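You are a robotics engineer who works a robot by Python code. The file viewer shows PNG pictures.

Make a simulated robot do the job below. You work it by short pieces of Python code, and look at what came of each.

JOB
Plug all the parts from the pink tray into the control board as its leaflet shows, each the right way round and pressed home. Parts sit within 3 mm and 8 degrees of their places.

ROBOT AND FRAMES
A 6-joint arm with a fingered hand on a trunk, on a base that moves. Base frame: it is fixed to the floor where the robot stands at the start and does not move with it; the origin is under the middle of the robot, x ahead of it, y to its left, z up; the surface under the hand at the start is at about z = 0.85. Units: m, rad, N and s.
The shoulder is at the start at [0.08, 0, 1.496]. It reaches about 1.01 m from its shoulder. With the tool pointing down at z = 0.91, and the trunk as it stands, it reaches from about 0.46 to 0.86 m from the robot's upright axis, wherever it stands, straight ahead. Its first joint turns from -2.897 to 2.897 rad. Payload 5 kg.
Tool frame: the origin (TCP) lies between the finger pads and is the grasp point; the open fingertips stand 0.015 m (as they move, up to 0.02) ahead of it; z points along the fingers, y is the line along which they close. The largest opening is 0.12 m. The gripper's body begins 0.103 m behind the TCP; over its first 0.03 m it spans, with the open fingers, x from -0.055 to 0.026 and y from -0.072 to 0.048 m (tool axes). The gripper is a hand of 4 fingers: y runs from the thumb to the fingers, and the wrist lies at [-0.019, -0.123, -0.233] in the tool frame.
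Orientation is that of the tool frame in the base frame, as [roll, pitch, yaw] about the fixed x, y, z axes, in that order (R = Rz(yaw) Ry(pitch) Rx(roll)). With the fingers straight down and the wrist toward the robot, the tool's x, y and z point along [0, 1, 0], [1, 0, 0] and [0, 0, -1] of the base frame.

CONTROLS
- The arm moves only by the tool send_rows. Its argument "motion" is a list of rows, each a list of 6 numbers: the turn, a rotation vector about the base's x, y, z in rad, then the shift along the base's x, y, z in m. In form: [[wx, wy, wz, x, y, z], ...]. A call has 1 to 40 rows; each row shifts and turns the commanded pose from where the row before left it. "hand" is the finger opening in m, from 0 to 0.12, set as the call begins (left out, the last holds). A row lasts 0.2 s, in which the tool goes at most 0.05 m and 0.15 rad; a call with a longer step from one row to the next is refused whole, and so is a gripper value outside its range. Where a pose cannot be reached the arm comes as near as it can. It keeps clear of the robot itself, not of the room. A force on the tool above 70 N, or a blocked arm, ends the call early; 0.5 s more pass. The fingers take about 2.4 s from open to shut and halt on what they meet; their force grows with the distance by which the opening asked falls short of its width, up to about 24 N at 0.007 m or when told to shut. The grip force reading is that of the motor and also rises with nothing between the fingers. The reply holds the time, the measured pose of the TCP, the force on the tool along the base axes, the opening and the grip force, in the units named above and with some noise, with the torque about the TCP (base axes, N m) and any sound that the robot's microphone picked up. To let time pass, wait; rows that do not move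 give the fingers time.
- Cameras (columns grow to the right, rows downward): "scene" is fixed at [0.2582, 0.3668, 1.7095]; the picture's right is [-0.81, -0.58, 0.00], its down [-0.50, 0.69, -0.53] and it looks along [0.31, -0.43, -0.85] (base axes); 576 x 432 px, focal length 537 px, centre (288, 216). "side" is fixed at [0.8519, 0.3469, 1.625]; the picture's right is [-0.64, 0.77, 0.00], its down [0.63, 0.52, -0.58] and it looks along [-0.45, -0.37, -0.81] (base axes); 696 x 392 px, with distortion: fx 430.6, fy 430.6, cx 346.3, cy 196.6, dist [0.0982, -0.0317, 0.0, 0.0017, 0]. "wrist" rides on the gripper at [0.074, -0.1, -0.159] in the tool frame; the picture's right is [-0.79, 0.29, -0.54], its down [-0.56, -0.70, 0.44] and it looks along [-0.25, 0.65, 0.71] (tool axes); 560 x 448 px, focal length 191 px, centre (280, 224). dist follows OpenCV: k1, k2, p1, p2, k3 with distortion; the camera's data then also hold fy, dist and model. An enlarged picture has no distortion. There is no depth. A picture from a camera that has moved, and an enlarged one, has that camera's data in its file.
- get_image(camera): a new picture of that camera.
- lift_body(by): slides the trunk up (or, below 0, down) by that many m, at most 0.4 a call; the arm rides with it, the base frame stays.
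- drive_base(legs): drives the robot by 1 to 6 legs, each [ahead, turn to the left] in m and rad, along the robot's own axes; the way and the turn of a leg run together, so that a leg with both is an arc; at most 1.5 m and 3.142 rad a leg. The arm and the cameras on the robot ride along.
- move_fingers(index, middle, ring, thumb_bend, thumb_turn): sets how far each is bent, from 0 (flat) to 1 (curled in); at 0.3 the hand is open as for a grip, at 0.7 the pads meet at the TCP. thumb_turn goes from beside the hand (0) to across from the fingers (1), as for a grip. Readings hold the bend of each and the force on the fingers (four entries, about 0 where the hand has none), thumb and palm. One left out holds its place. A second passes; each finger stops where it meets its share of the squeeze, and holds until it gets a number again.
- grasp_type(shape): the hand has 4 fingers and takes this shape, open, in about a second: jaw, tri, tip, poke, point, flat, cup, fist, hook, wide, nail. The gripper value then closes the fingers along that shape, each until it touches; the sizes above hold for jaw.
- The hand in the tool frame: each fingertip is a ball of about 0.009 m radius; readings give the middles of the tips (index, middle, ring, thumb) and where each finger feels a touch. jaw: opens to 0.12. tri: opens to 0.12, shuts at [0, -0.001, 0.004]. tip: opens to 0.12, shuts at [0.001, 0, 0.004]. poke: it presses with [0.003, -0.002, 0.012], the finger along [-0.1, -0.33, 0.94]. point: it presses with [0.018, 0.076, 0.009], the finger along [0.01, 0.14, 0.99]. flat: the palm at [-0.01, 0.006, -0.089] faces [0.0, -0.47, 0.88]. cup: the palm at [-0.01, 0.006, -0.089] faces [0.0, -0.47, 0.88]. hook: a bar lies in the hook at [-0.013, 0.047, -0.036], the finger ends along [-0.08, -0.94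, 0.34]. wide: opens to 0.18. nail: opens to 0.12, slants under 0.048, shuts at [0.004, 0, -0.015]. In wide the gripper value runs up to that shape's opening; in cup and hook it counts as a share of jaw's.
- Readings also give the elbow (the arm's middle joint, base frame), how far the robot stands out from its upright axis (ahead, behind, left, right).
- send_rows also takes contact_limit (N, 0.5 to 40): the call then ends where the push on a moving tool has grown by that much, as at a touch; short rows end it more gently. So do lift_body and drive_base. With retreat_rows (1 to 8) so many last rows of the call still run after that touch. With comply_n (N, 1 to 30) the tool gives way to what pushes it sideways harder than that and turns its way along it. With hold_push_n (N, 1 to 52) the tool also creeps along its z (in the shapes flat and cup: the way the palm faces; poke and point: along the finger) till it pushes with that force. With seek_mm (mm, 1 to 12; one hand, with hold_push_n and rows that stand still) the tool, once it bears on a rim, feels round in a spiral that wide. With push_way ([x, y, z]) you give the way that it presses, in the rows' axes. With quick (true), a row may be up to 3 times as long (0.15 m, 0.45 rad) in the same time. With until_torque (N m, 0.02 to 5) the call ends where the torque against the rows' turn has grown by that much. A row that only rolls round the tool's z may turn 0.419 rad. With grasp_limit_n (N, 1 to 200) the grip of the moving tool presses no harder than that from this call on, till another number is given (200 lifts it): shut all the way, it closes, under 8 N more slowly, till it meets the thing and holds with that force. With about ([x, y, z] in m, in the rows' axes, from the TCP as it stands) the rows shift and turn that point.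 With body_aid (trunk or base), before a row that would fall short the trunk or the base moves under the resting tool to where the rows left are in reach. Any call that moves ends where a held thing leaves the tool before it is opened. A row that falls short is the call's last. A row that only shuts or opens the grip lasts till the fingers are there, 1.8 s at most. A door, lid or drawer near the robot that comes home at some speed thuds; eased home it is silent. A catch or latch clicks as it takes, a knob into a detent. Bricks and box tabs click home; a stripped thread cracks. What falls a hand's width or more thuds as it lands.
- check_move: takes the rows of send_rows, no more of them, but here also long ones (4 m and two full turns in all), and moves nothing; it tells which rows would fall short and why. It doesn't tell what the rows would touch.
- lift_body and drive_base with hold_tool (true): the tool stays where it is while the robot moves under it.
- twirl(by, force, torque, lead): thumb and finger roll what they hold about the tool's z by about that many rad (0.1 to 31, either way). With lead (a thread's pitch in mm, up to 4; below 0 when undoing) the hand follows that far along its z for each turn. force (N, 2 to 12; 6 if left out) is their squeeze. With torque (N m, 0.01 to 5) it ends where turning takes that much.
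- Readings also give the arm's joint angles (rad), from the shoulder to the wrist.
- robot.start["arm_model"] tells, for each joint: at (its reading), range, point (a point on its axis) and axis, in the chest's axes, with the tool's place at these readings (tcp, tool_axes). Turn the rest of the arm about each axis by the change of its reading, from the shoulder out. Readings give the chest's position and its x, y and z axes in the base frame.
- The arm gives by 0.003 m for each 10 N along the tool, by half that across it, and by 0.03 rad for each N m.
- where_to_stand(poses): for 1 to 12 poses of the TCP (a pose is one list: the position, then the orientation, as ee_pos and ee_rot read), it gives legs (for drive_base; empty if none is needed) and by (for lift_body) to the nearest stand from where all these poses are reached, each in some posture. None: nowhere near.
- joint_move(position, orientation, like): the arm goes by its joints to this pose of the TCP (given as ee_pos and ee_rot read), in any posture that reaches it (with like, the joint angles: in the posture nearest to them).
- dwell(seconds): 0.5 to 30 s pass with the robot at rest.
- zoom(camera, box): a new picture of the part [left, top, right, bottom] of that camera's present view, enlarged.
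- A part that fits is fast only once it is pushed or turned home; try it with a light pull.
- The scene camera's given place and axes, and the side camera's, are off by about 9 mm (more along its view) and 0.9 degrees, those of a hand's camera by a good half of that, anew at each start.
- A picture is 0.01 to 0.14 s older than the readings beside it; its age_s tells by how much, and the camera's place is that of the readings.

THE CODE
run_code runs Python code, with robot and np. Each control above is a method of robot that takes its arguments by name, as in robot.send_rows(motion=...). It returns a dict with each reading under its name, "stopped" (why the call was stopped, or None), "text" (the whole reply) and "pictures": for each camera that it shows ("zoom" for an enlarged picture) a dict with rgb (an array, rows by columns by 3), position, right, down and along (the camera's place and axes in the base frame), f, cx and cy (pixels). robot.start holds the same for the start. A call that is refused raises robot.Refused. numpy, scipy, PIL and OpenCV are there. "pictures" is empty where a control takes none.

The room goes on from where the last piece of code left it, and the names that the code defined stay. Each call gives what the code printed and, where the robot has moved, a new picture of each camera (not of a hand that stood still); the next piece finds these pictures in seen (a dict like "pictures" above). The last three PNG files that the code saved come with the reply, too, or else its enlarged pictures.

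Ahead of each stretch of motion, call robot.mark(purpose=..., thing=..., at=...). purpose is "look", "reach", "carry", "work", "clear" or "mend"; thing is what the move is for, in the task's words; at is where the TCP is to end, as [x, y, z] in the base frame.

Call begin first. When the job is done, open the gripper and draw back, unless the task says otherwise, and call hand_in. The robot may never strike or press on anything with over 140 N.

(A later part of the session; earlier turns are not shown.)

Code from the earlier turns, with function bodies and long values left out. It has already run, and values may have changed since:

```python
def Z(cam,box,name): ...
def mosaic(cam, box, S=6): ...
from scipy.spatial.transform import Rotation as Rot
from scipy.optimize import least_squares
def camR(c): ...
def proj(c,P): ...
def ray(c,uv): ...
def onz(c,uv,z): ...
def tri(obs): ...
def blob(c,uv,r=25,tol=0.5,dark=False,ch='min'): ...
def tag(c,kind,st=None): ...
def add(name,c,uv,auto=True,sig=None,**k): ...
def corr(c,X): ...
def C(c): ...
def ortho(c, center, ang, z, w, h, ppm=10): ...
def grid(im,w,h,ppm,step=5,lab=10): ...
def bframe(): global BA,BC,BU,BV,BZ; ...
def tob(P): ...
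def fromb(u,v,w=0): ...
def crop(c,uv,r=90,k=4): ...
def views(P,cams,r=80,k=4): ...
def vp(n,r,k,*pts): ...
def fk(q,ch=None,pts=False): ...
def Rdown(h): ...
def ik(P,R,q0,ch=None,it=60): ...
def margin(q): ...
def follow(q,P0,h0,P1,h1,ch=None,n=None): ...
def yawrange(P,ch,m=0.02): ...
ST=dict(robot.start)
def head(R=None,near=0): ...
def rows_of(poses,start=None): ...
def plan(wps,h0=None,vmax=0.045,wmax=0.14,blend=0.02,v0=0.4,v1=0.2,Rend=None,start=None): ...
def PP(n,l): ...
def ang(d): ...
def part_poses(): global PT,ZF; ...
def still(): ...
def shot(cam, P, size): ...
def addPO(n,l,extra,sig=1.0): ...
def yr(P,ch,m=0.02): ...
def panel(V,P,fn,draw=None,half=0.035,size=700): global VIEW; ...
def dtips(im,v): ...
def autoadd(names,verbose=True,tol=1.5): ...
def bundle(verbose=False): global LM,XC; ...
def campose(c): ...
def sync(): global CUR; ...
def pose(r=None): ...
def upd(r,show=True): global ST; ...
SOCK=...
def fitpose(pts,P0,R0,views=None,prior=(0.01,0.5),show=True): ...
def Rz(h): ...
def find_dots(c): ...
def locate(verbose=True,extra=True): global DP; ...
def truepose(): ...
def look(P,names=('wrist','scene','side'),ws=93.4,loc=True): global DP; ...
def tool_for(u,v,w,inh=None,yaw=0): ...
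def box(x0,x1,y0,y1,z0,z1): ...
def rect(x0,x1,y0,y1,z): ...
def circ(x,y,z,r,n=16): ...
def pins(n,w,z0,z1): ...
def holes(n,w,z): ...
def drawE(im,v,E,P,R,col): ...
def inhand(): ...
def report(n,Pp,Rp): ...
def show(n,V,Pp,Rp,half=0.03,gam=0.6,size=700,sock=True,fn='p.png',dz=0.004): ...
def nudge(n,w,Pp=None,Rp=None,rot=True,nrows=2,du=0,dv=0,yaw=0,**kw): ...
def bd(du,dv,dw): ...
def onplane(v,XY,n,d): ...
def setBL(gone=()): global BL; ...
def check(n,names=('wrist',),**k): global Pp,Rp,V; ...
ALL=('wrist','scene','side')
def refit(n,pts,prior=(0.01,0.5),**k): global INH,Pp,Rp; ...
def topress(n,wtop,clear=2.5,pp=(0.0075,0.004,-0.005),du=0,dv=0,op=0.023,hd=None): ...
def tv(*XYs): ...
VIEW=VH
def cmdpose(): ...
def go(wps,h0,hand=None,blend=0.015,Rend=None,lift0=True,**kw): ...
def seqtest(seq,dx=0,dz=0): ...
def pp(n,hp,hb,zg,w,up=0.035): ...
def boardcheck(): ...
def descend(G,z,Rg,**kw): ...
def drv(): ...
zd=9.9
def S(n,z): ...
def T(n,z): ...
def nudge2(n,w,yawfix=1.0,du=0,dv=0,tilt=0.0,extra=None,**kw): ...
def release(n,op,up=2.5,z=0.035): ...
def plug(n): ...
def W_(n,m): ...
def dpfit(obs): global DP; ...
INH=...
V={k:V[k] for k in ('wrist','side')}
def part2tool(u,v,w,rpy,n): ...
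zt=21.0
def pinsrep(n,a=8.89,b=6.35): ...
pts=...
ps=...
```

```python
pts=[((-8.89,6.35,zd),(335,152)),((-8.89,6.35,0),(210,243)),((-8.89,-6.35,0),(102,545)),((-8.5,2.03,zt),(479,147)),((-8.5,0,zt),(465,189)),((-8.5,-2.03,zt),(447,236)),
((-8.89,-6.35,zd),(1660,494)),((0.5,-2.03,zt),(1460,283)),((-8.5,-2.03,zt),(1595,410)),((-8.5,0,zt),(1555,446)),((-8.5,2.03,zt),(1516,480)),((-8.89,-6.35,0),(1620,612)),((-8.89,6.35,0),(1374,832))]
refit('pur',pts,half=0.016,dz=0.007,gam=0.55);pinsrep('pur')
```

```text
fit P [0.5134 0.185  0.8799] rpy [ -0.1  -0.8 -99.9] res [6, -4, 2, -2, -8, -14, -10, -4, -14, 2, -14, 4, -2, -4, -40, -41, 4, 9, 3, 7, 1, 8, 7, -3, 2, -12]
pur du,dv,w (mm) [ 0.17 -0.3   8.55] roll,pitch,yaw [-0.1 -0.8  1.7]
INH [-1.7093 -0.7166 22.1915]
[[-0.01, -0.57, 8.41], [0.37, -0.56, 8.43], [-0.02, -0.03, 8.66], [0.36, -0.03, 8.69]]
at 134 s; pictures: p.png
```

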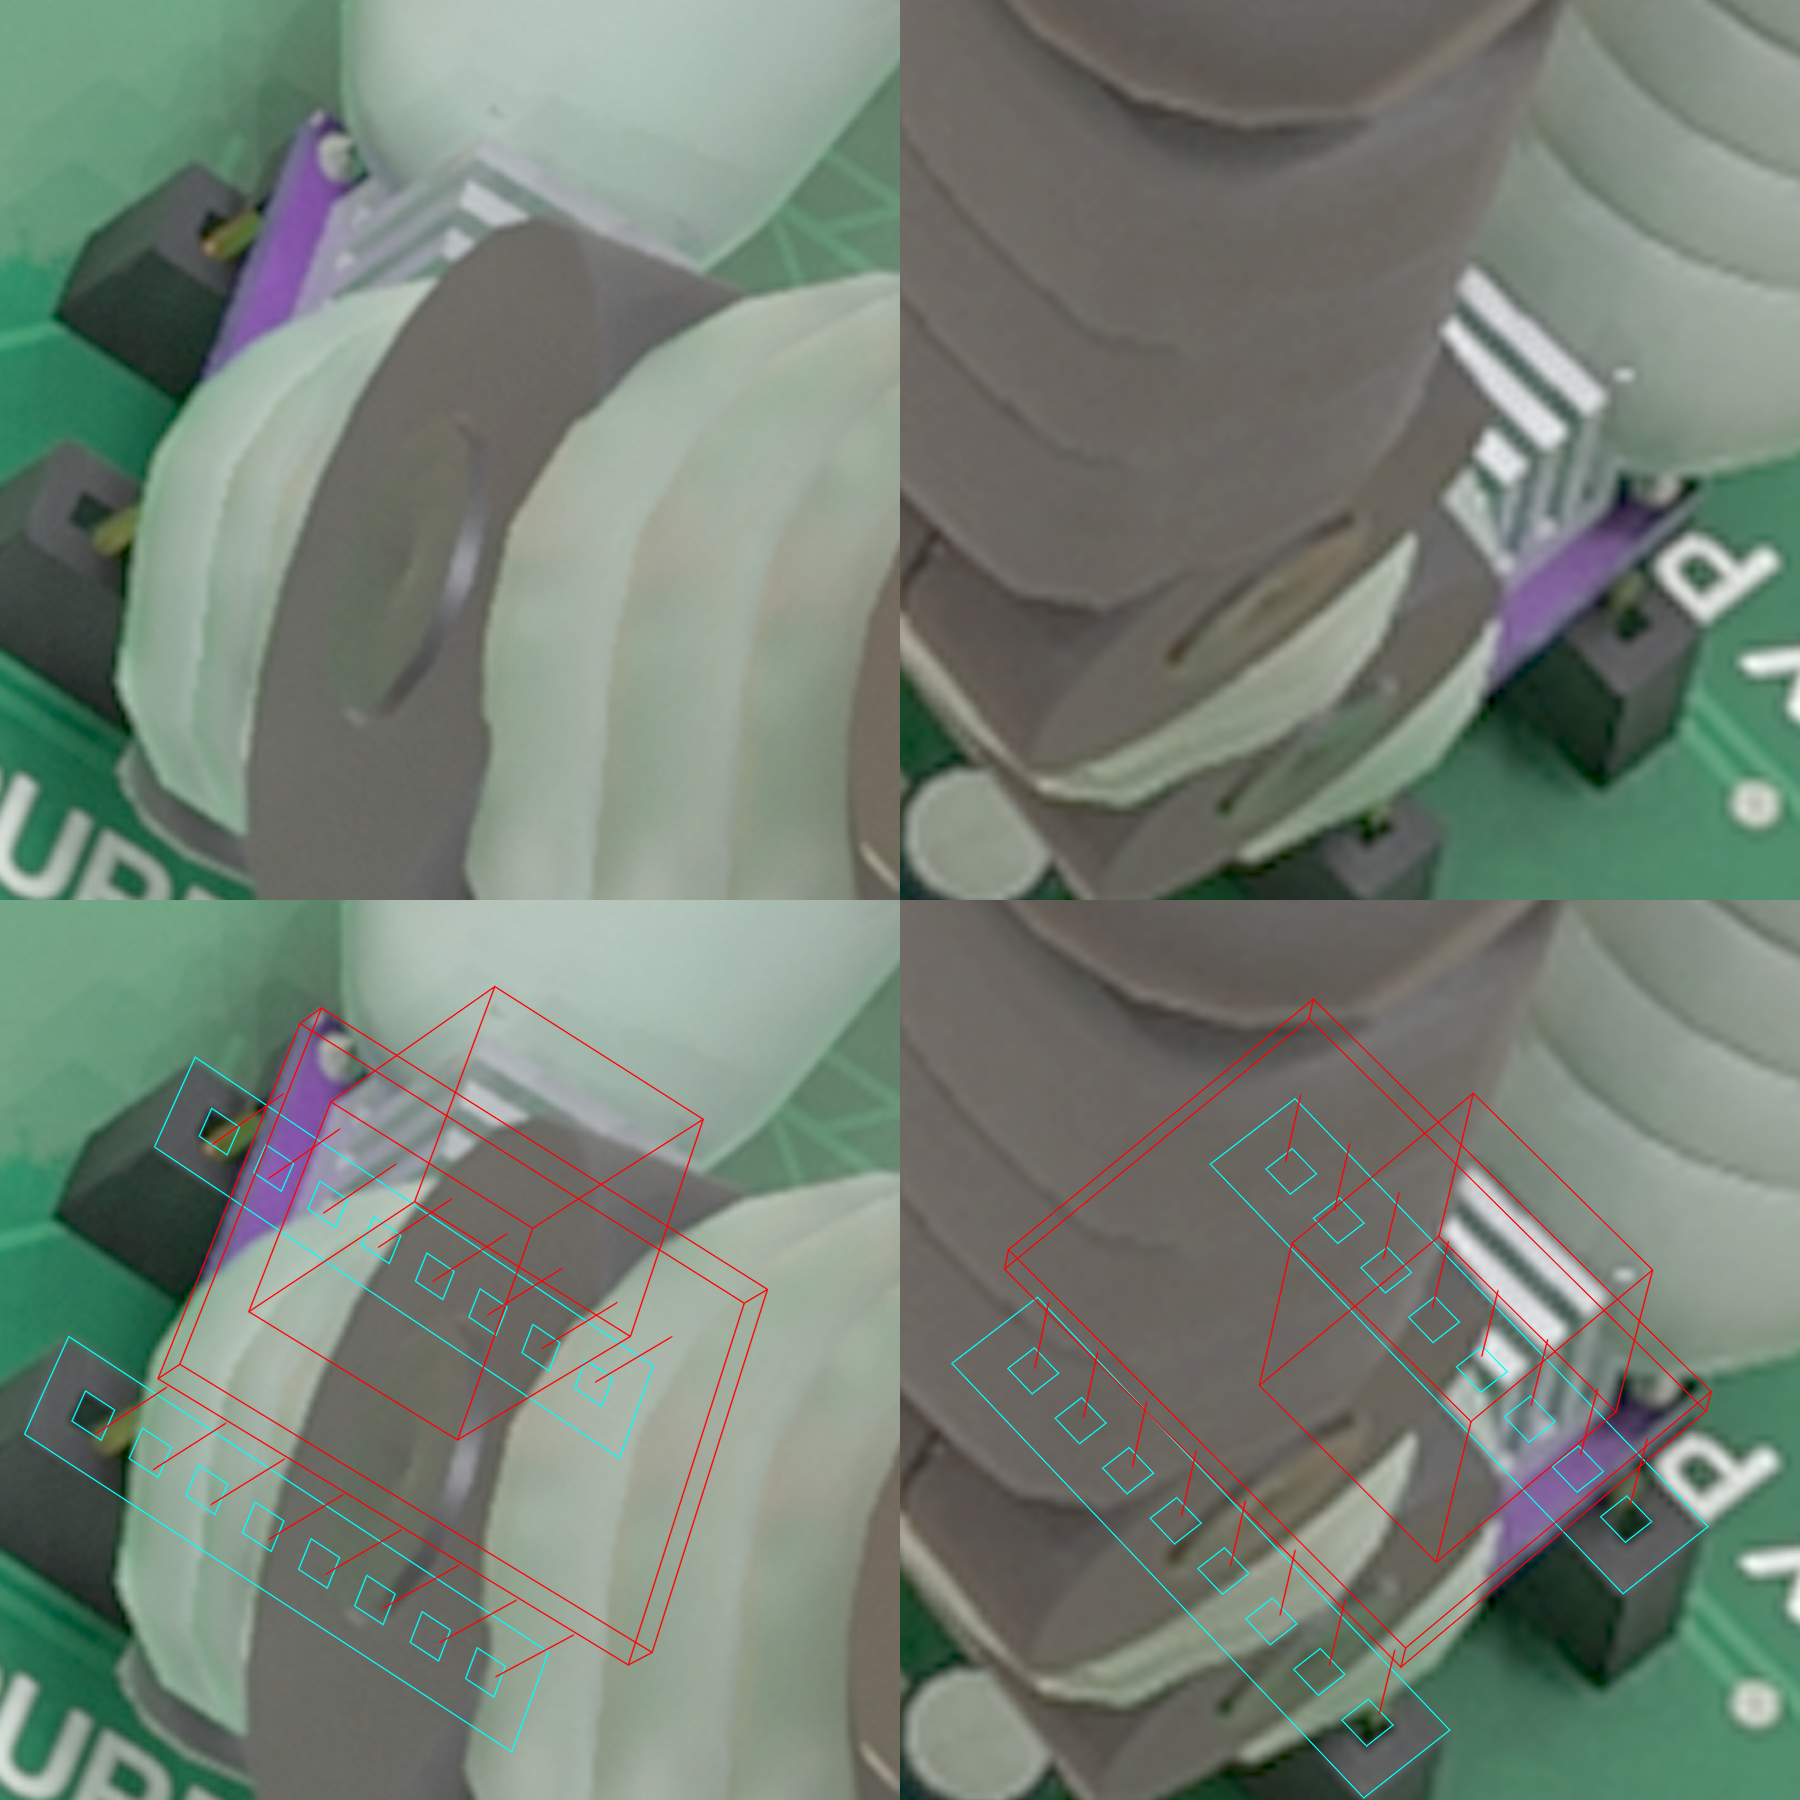

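```python
ps=[part2tool(-0.15,0.05,8.7,(0,-0.5,-0.8),'pur'),part2tool(-0.15,0.05,7.6,(0,-0.3,-0.8),'pur'),part2tool(-0.15,0.05,6.2,(0,-0.3,-0.8),'pur')]
robot.mark(purpose='work',thing='purple driver',at=(ps[-1][0]-[0,0,0.003]).tolist())
upd(robot.send_rows(motion=rows_of(ps,truepose()),contact_limit=3))
print(ST['fingertips'])
check('pur',('wrist','side'),half=0.016,dz=0.008,gam=0.55);pinsrep('pur')
```

```text
t 134.7 P [0.5133 0.1877 0.9005] ee-P [ 0.2 -2.  -0.3] head -11.43 tilt [2.43 1.57] F [-0.2, 1.3, 1.5] M [0.0, 0.01, -0.01] open 0.0037 grip 14.0 ff [13.1, 0.0, 0.0, 0.1, 13.5, 0.0] stopped None ['touch: [[0.0037, 0.0037, 0.0048], -, -, [0.0015, -0.0053, 0.0038]]']
[[0.0023, 0.0095, 0.005], [-0.011, -0.0028, -0.0683], [-0.0331, -0.0046, -0.0772], [0.0009, -0.0118, 0.0023]]
locate n 16 median px 0.20 bad 1 dpose [-1.7  0.7 -1.5  0.9 -1.5 -0.4]
pur du,dv,w (mm) [-0.2   0.32  6.55] roll,pitch,yaw [-0.1 -0.2 -0.9]
[[-0.1, 0.45, 6.52], [-0.3, 0.46, 6.54], [-0.1, 0.18, 6.57], [-0.3, 0.18, 6.58]]
at 135 s; pictures: scene, wrist, side, p.png
```

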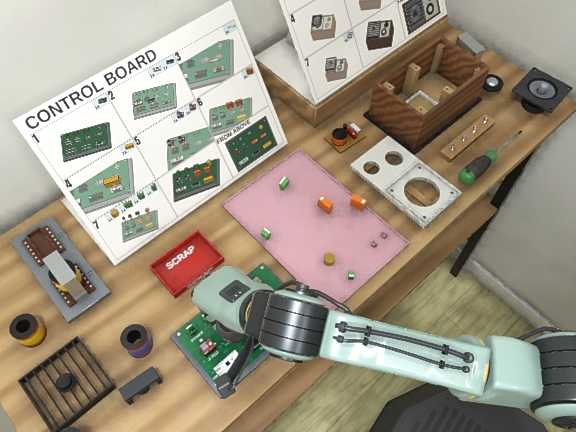

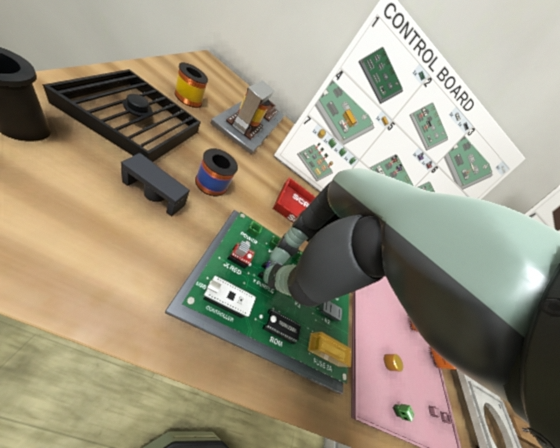

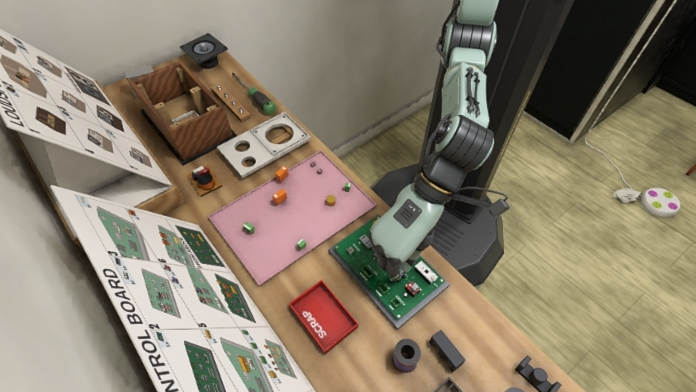

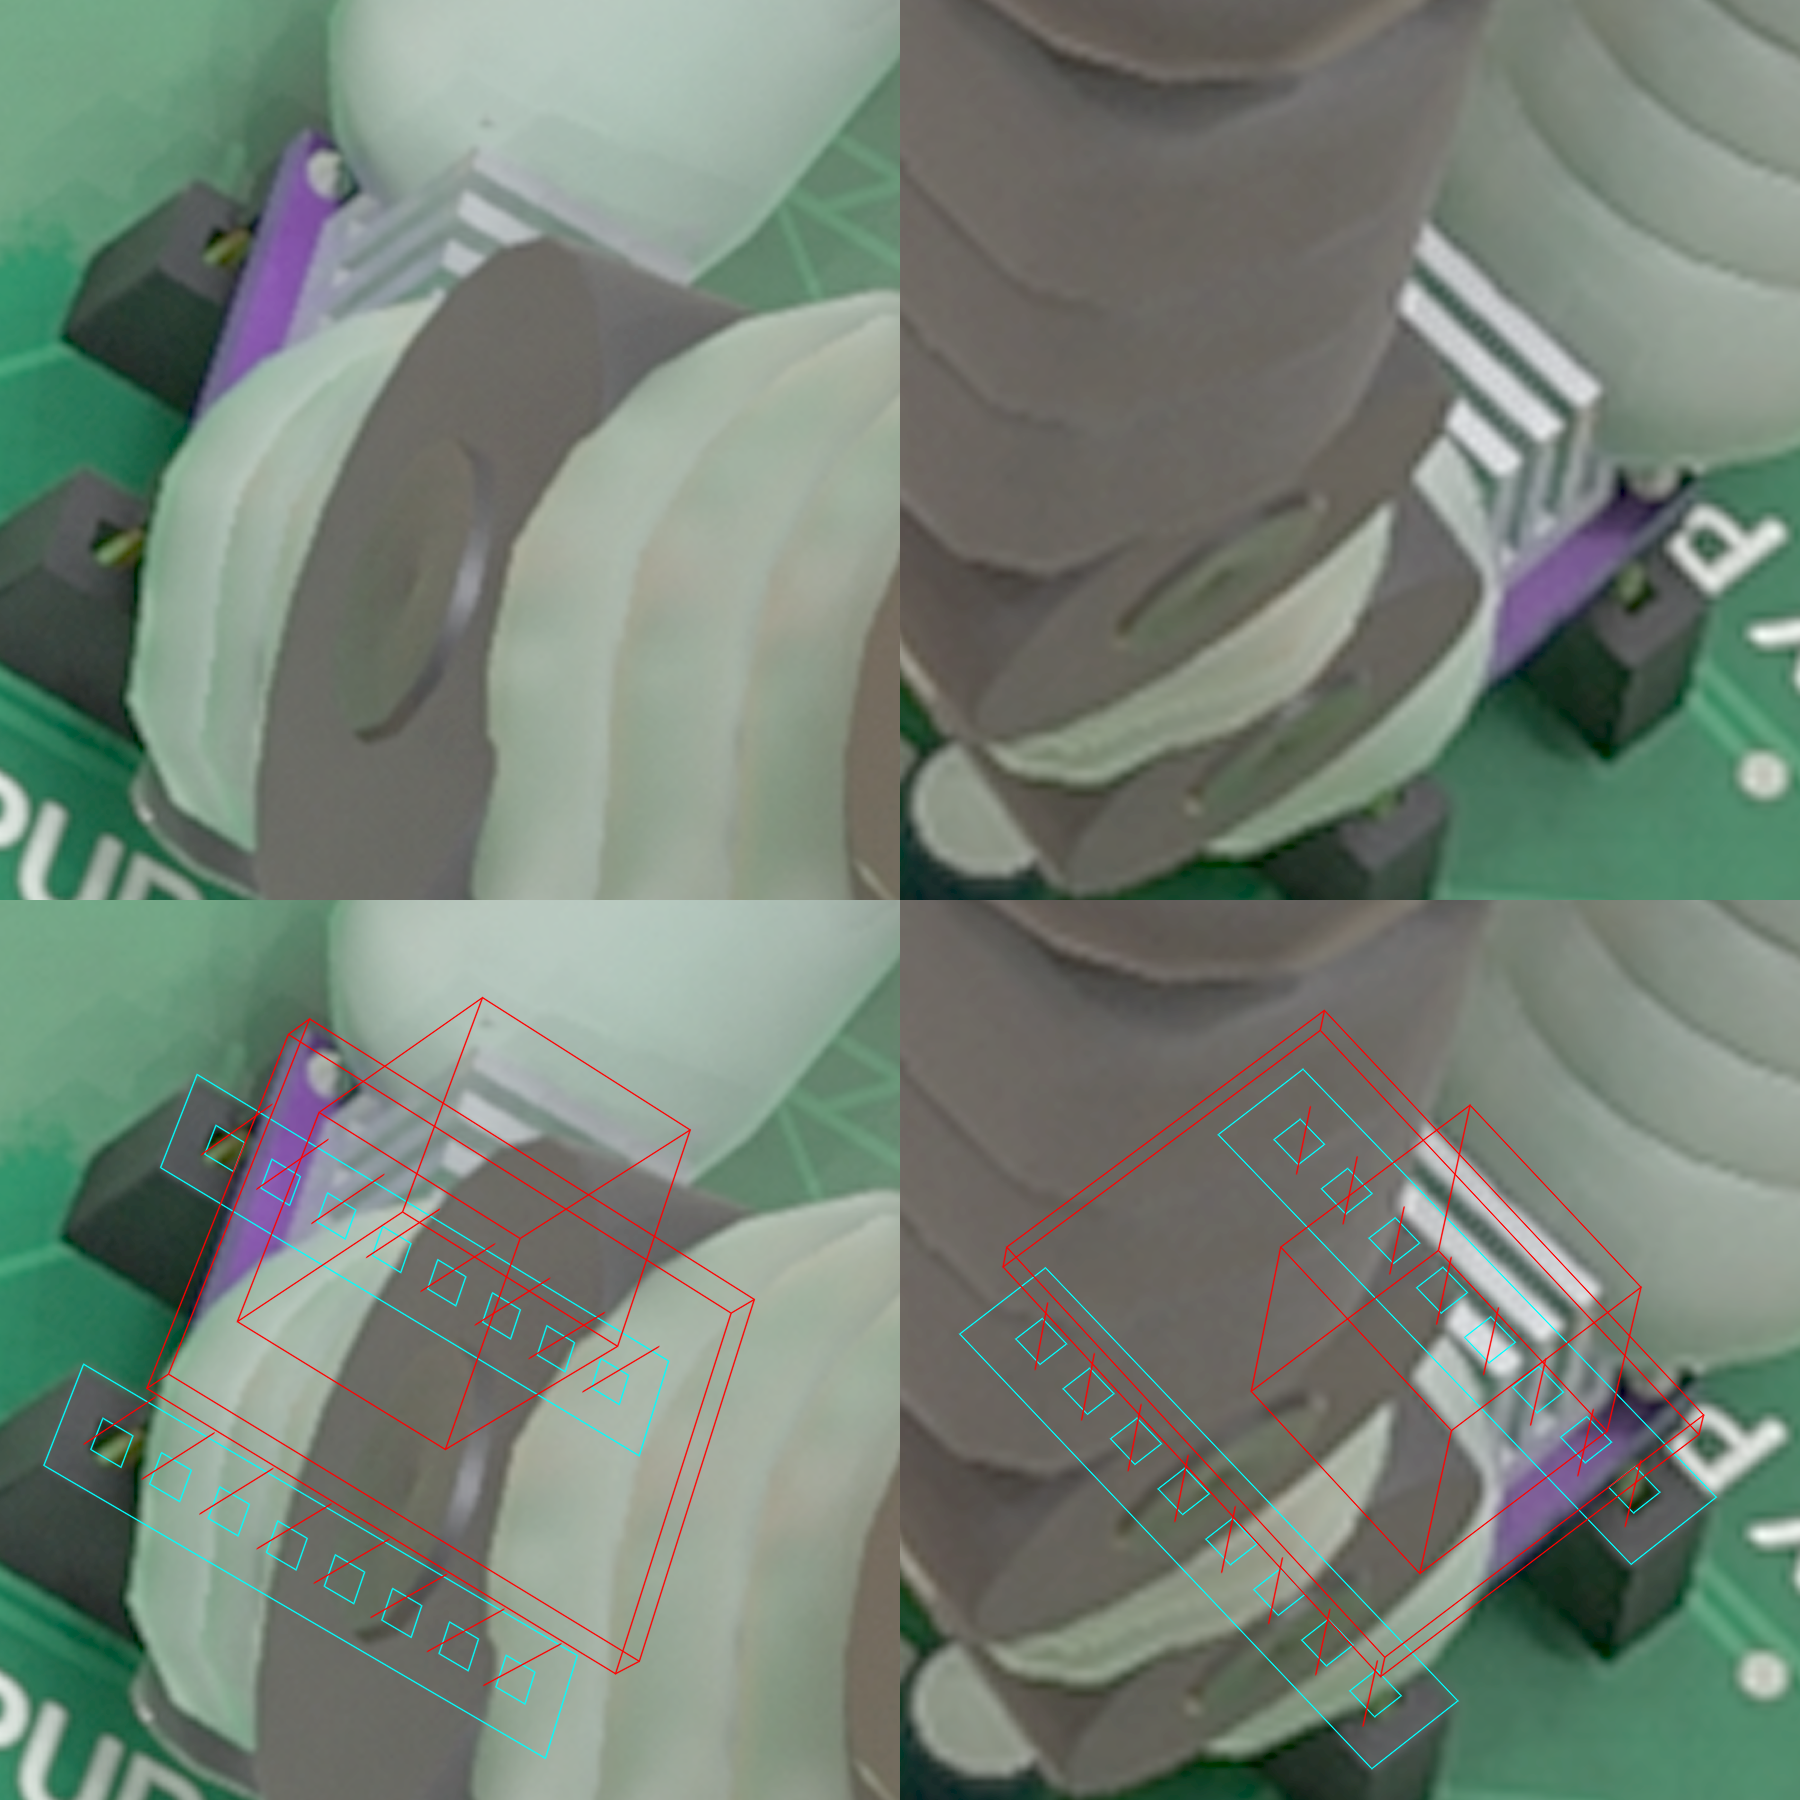

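```python
def fitpose(pts,P0,R0,views=None,prior=(0.01,0.5),show=True):
    """pts: [(model xyz mm,(X,Y))] or [((xyz a),(xyz b),(X,Y))] for a point on the line a-b"""
    views=views or VIEW
    def res(x):
        R=Rot.from_rotvec(x[3:]).as_matrix()@R0;r=[]
        for q in pts:
            X,Y=q[-1];v=views[int(X//views[0]['size'])];w=np.array([X%v['size'],Y])
            a=proj(v,P0+x[:3]+R@np.array(q[0])/1000)
            if len(q)==2: r+=list(a-w)
            else:
                b=proj(v,P0+x[:3]+R@np.array(q[1])/1000);d=(b-a)/np.linalg.norm(b-a);r.append(d[0]*(w-a)[1]-d[1]*(w-a)[0])
        return np.r_[np.array(r)/1.5,x[:3]/prior[0],x[3:]/prior[1]]
    s=least_squares(res,np.zeros(6),x_scale=[1e-3]*3+[0.02]*3,loss='soft_l1',f_scale=2)
    P=P0+s.x[:3];R=Rot.from_rotvec(s.x[3:]).as_matrix()@R0
    if show: print('fit P',P,'rpy',Rot.from_matrix(R).as_euler('xyz',degrees=True).round(1),'res',(res(s.x)[:-6]*1.5).round(0).astype(int).tolist())
    return P,R
fin=lambda y:((-8.5,y,zt),(0.5,y,zt))
pts=[((-8.89,6.35,zd),(326,172)),((-8.5,2.03,zt),(475,160)),((-8.5,0,zt),(461,205)),((-8.5,-2.03,zt),(446,252)),(*fin(2.03),(686,281)),(*fin(0),(530,241)),
((-8.89,6.35,0),(-8.89,6.35,5),(214,254)),((-8.89,-6.35,0),(-8.89,-6.35,5),(104,555)),((-10.15,-7,9.6),(-10.15,7,9.6),(212,400)),
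((-8.89,-6.35,zd),(1655,479)),((-8.5,-2.03,zt),(1593,396)),((-8.5,0,zt),(1554,433)),((-8.5,2.03,zt),(1514,469)),(*fin(-2.03),(1422,239)),(*fin(0),(1407,296)),(*fin(2.03),(1455,413))]
refit('pur',pts,half=0.016,dz=0.008,gam=0.55);pinsrep('pur')
```

```text
fit P [0.5133 0.1857 0.8789] rpy [ -2.3   1.3 -99.5] res [3, -4, 0, -3, 0, 1, 0, 3, -1, -5, 4, -1, -6, 15, -11, 1, 3, -1, 2, -2, 1, -2, 0, 2]
pur du,dv,w (mm) [-0.45 -0.48  7.59] roll,pitch,yaw [-2.3  1.3  2. ]
INH [-1.4182 -1.4743 21.1355]
[[-0.68, -0.8, 7.53], [-0.22, -0.78, 8.04], [-0.69, -0.18, 7.14], [-0.23, -0.16, 7.65]]
at 135 s; pictures: p.png
```

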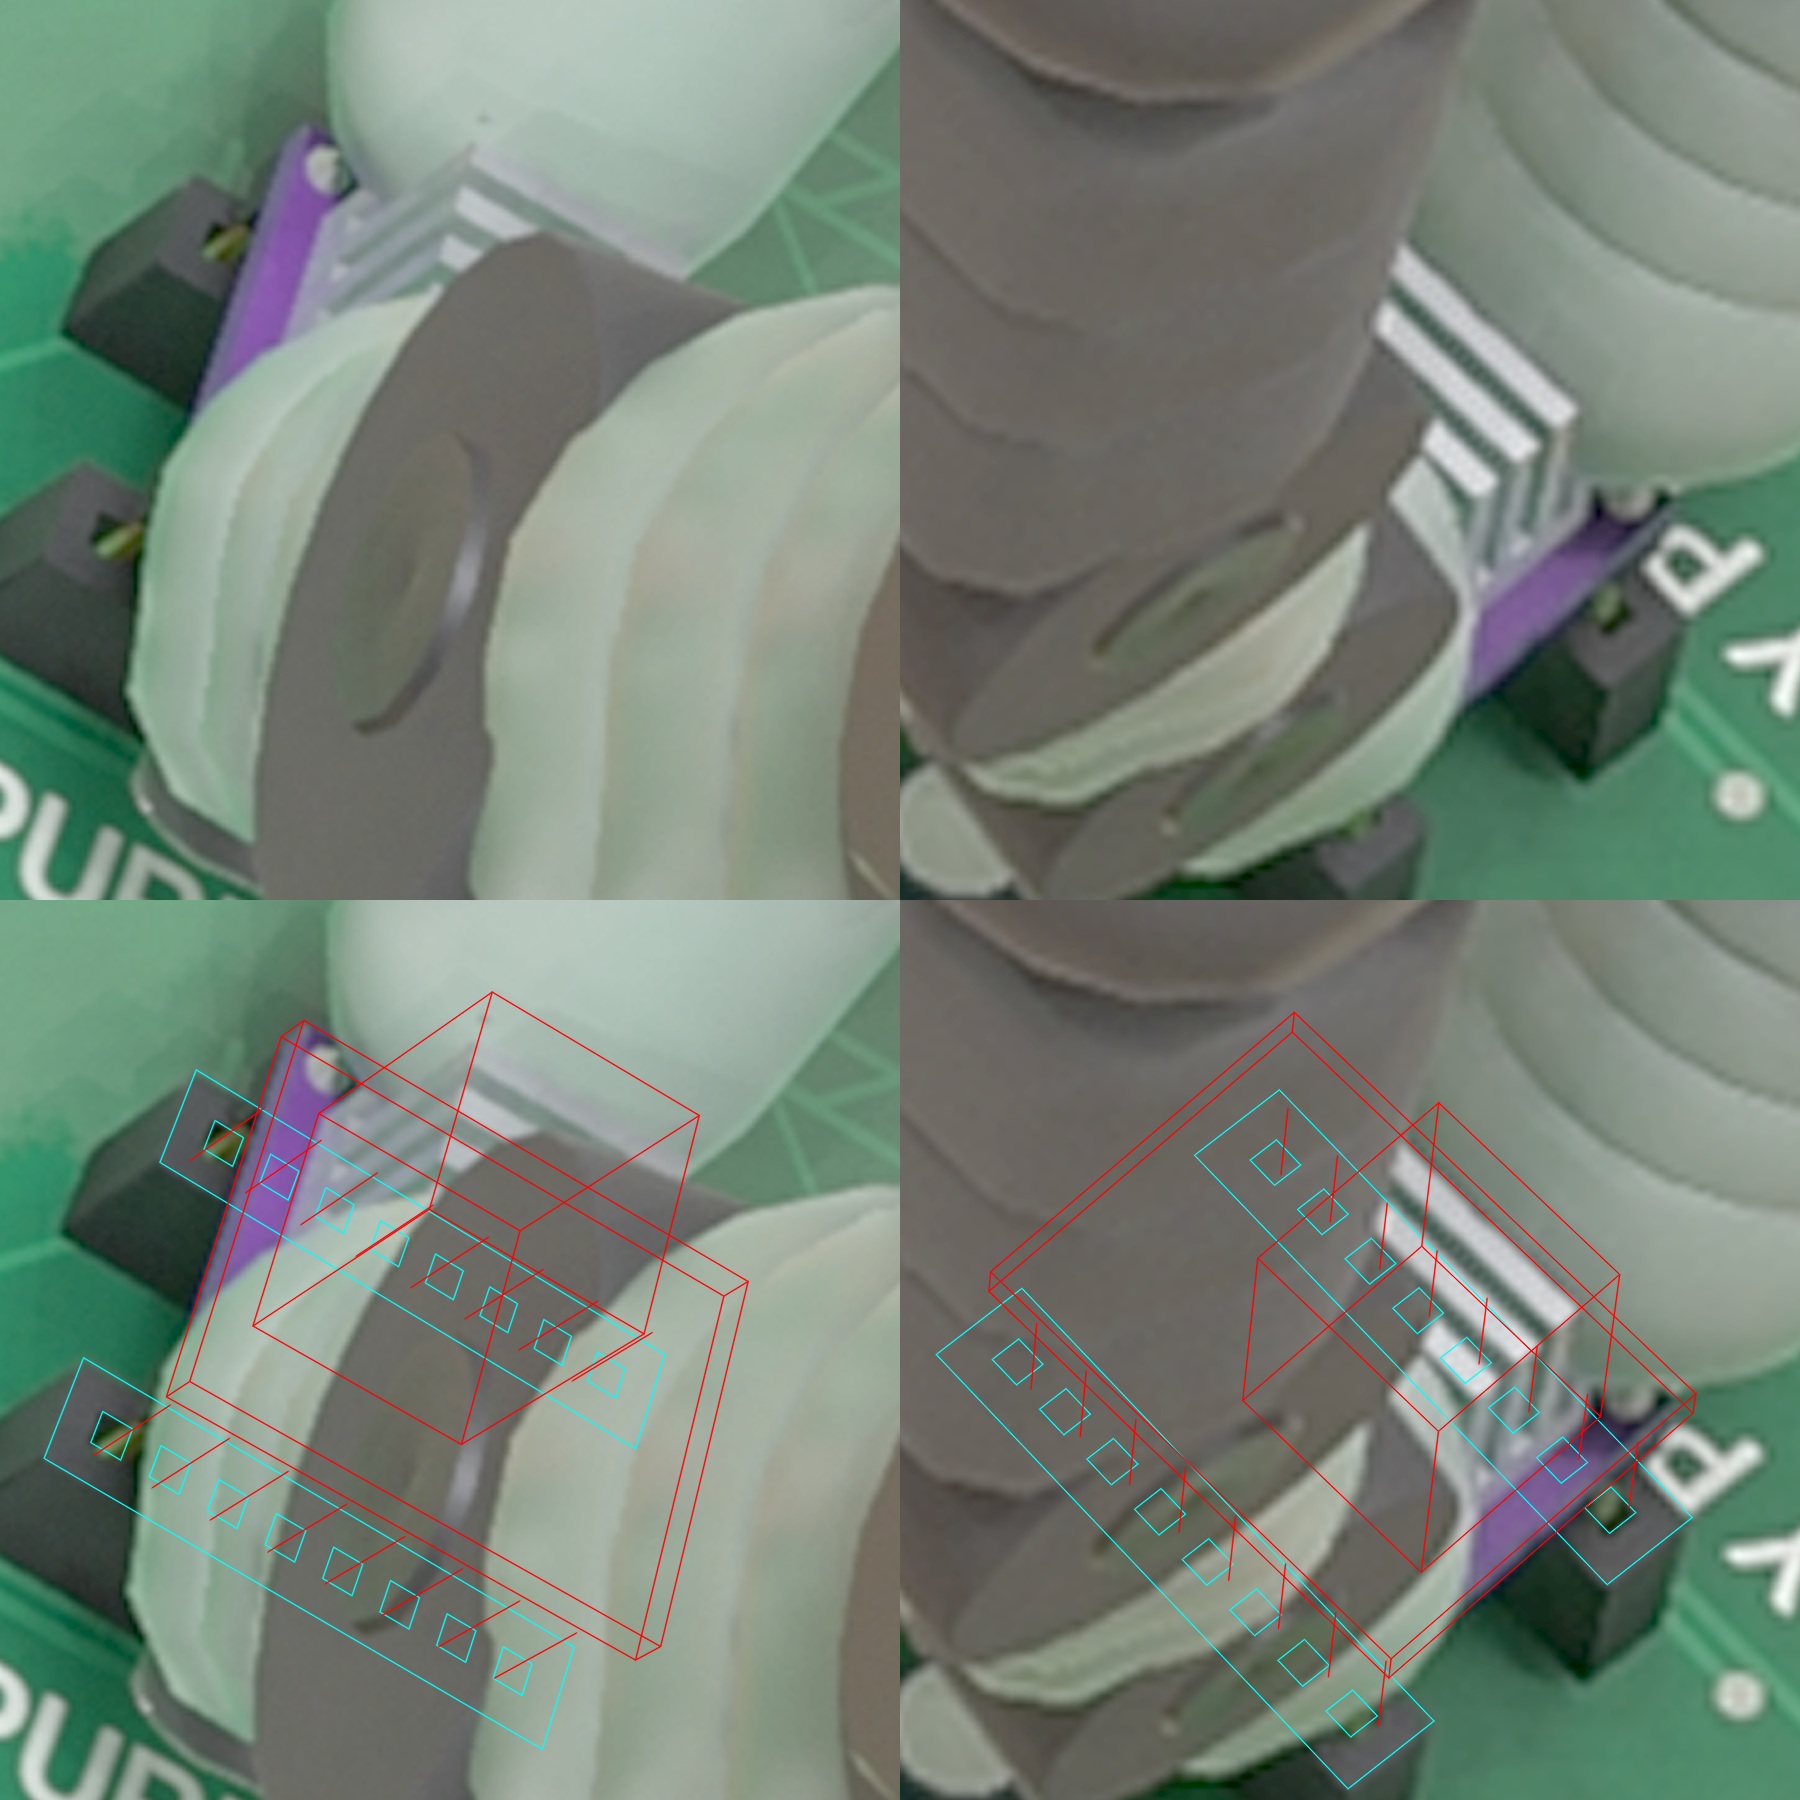

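```python
VS=list(VIEW);Vs=V
P_=fromb(*SOCK['red'],3.0);R_=Rz(np.degrees(BA))
V_=look(P_+[0,0,0.012],ALL,loc=False)
show('red',V_,P_,R_,half=0.016,size=660,dz=0.012,gam=0.6,sock=False)
```

```text
at 135 s; pictures: p.png
```

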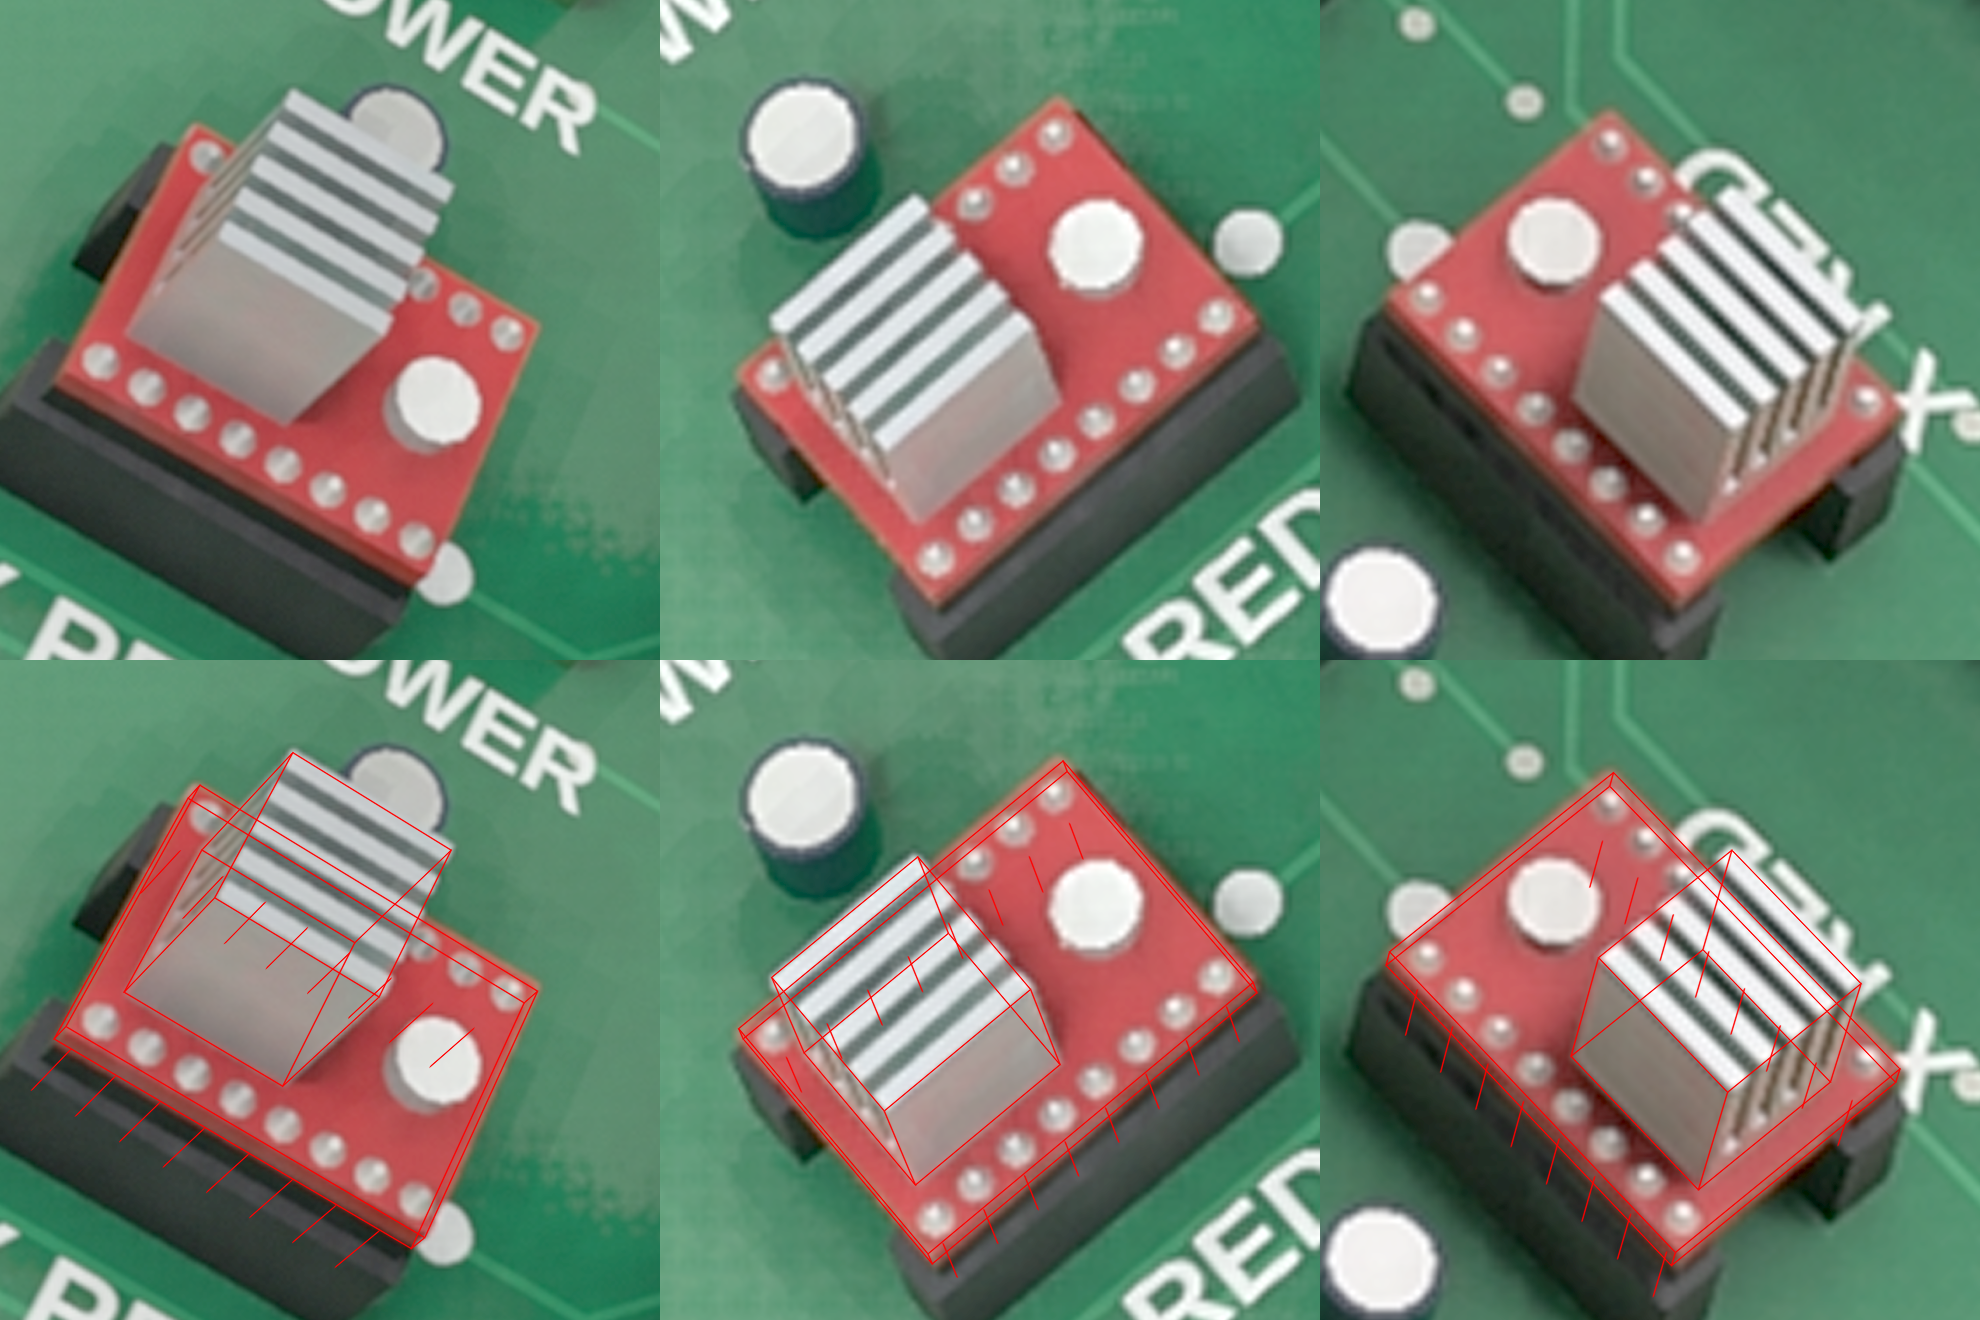

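```python
for nm,xy in (('dot',[(100,361),(935,558),(1866,399)]),('fin0',[(257,164),(828,380),(1792,374)]),('fin+2',[(273,130),(802,350),(1764,399)])):
    P,e=tv(*xy);print(nm,(R_.T@(P-P_)*1000).round(2),np.round(e,1))
    if nm=='dot': zd=(R_.T@(P-P_)*1000)[2]
VIEW=VS
zt=21.2
pin=lambda y:((-8.89,y,0),(-8.89,y,5))
pts=[((-8.89,6.35,zd),(324,166)),((-8.5,2.03,zt),(473,154)),((-8.5,0,zt),(459,198)),((-8.5,-2.03,zt),(444,246)),(*fin(2.03),(684,275)),(*fin(0),(528,235)),
(*pin(6.35),(213,248)),(*pin(-6.35),(103,548)),(*pin(6.35),(242,236)),(*pin(-6.35),(135,533)),
((-8.5,-2.03,zt),(1569,415)),((-8.5,0,zt),(1530,452)),((-8.5,2.03,zt),(1490,488)),(*fin(-2.03),(1398,258)),(*fin(0),(1383,315)),(*fin(2.03),(1431,432)),(*pin(-6.35),(1607,606)),(*pin(6.35),(1358,826)),(*pin(-6.35),(1607,606)),(*pin(6.35),(1358,826))]
refit('pur',pts,half=0.016,dz=0.008,gam=0.55);pinsrep('pur')
```

```text
dot [-8.84 -6.59  9.88] [0.1 0.  0. ]
fin0 [-8.38  0.04 21.37] [0.1 0.1 0.1]
fin+2 [-8.46  2.04 21.45] [0.1 0.1 0. ]
fit P [0.5138 0.185  0.8789] rpy [ -0.8  -0.1 -99.2] res [11, -5, 1, -2, 0, 3, 0, 5, 3, -5, -1, -6, 6, 0, 1, 4, -1, 2, -2, 1, -3, -1, 1, -1, 0, -1, 0]
pur du,dv,w (mm) [0.04 0.1  7.61] roll,pitch,yaw [-0.8 -0.1  2.3]
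INH [-1.9137 -0.8924 21.1189]
[[-0.21, -0.26, 7.5], [0.31, -0.25, 7.69], [-0.22, 0.46, 7.53], [0.29, 0.47, 7.72]]
at 135 s; pictures: p.png
```

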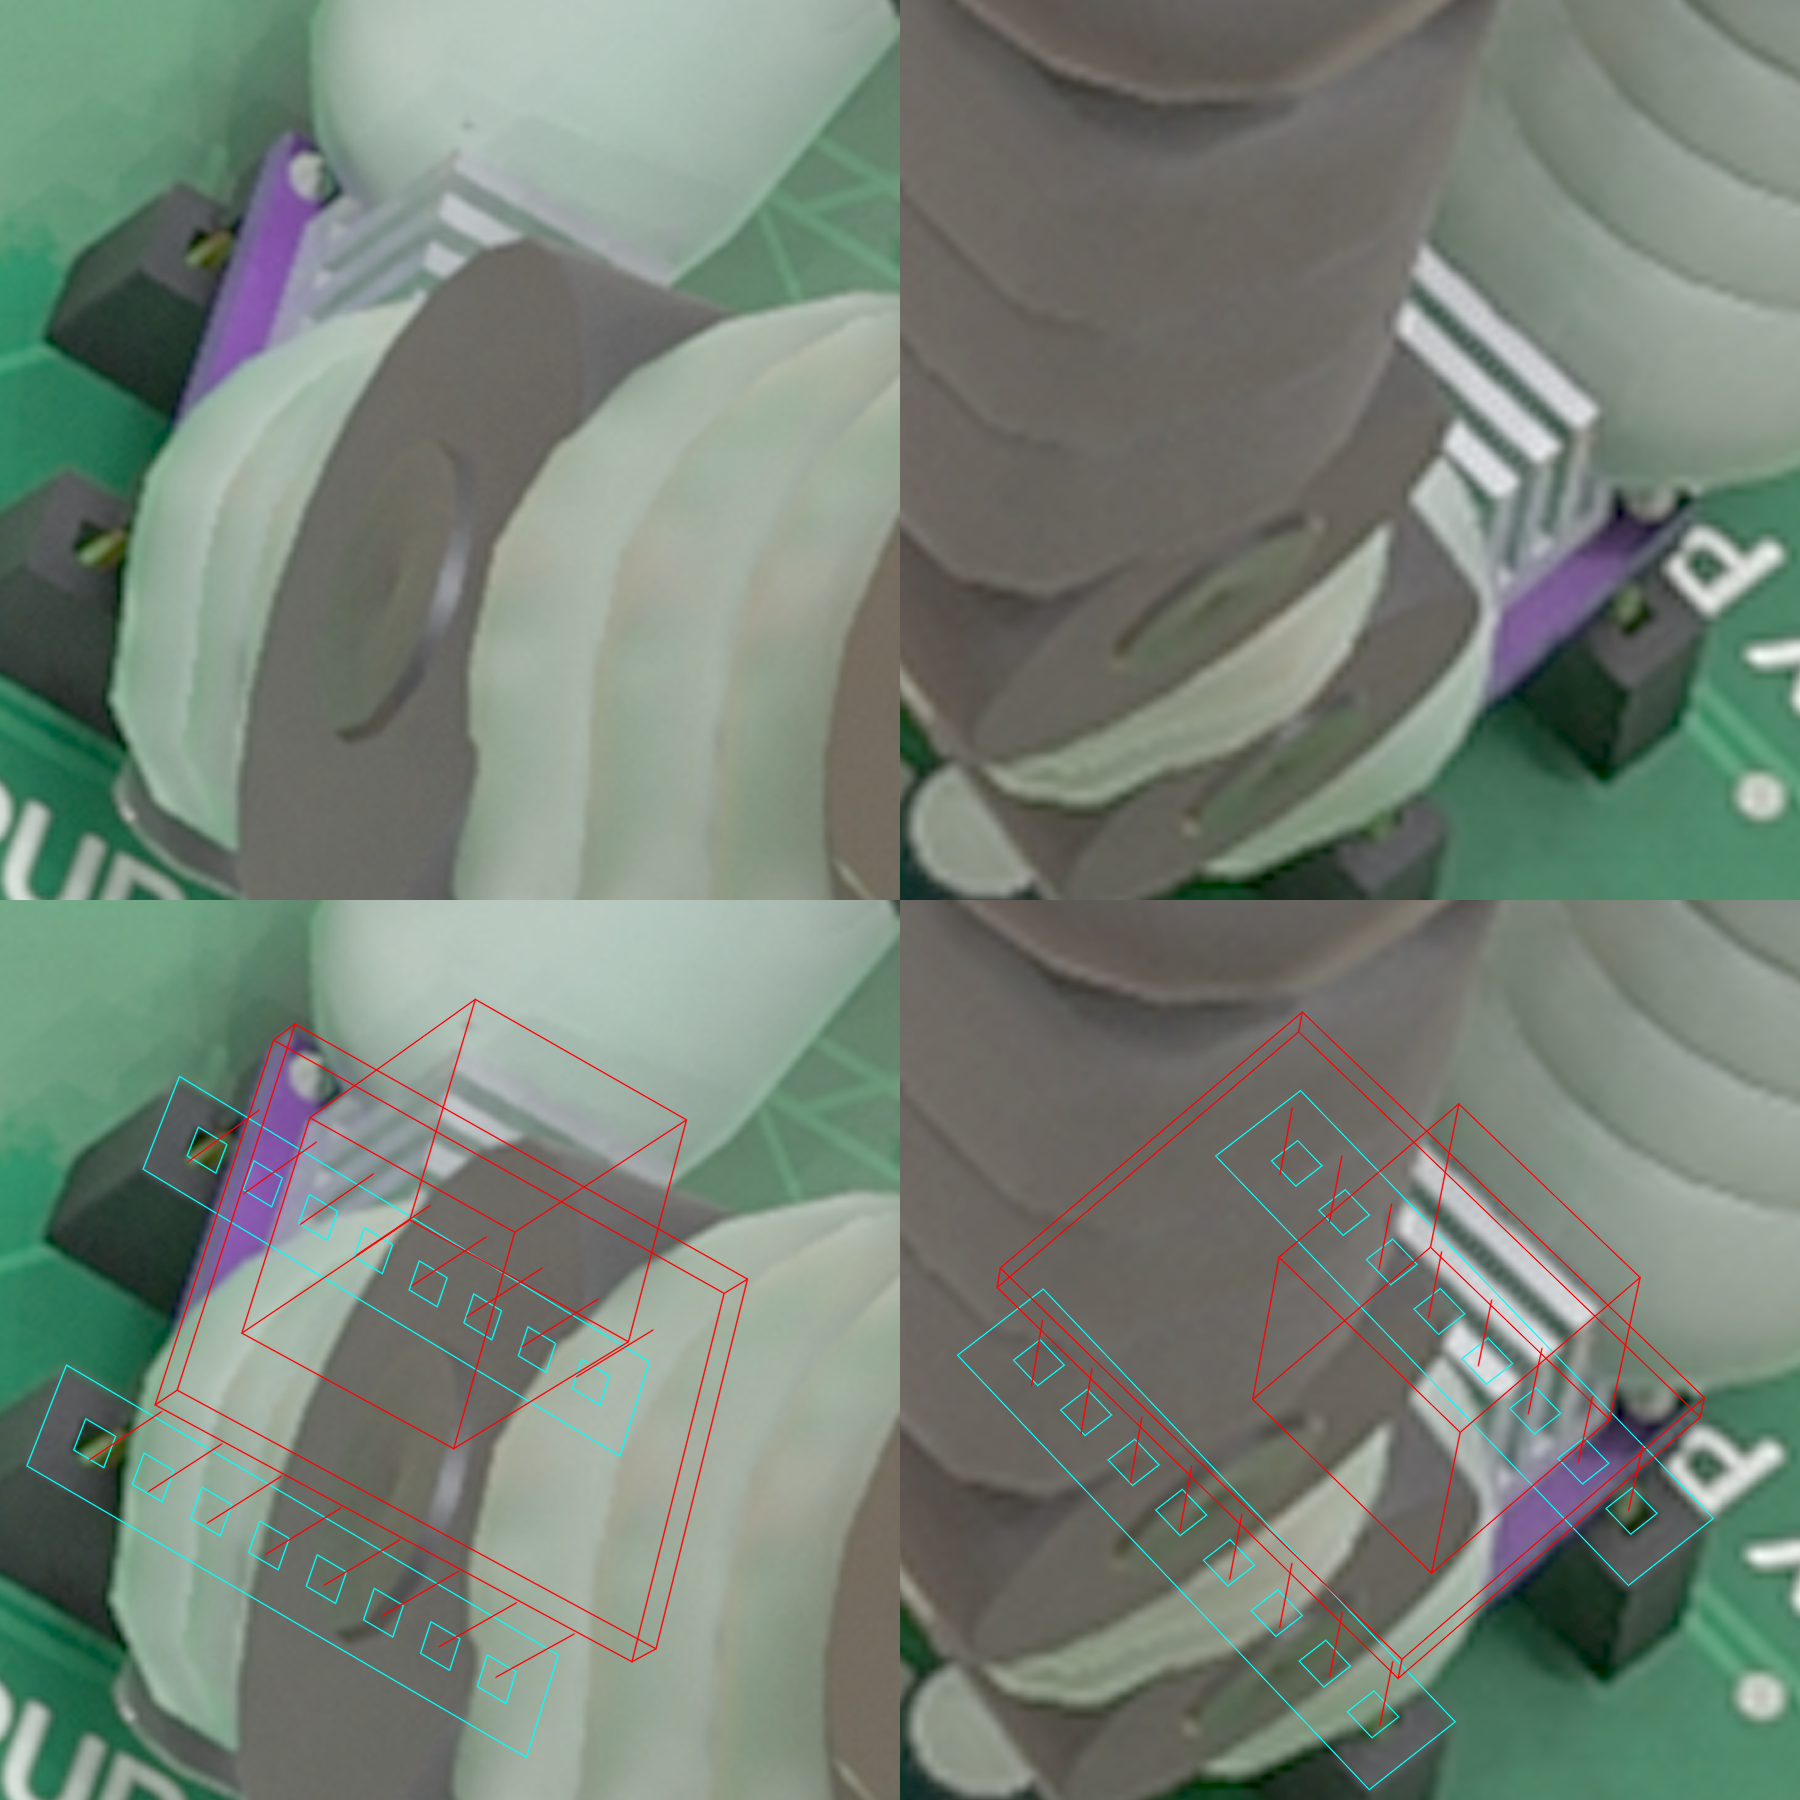

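```python
ps=[part2tool(0.1,0,7.0,(-0.5,0,-0.5),'pur'),part2tool(0.2,0,5.5,(-0.3,0,-1.0),'pur')]
rows=rows_of(ps,truepose())+[bd(0,0,-2),bd(0,0,-2),bd(0,0,-1.5),bd(0,0,-1.5)]
upd(robot.send_rows(motion=rows,contact_limit=16))
print(ST['fingertips'])
check('pur',('wrist','side'),half=0.016,dz=0.010,gam=0.55);pinsrep('pur')
```

```text
t 136.2 P [0.5138 0.1877 0.8959] ee-P [ 0.2  0.2 -0.5] head -14.61 tilt [3.55 1.41] F [-4.1, 1.3, 10.1] M [0.01, 0.02, 0.01] open 0.0038 grip 14.0 ff [12.4, 0.0, 0.1, 0.1, 16.4, 0.1] stopped None ['touch: [[0.0036, 0.0043, 0.0046], -, -, [0.0014, -0.0051, 0.0041]]', 'heard: snap']
[[0.0023, 0.0095, 0.005], [-0.011, -0.0028, -0.0683], [-0.0331, -0.0046, -0.0772], [0.0009, -0.0118, 0.0023]]
locate n 14 median px 0.18 bad 0 dpose [-1.8  2.   0.3  0.1 -0.9 -0.5]
pur du,dv,w (mm) [-0.53  0.01  2.9 ] roll,pitch,yaw [ 0.1  0.1 -0.7]
[[-0.45, 0.13, 2.93], [-0.61, 0.13, 2.9], [-0.45, -0.1, 2.9], [-0.61, -0.1, 2.88]]
at 136 s; pictures: scene, wrist, side, p.png
```

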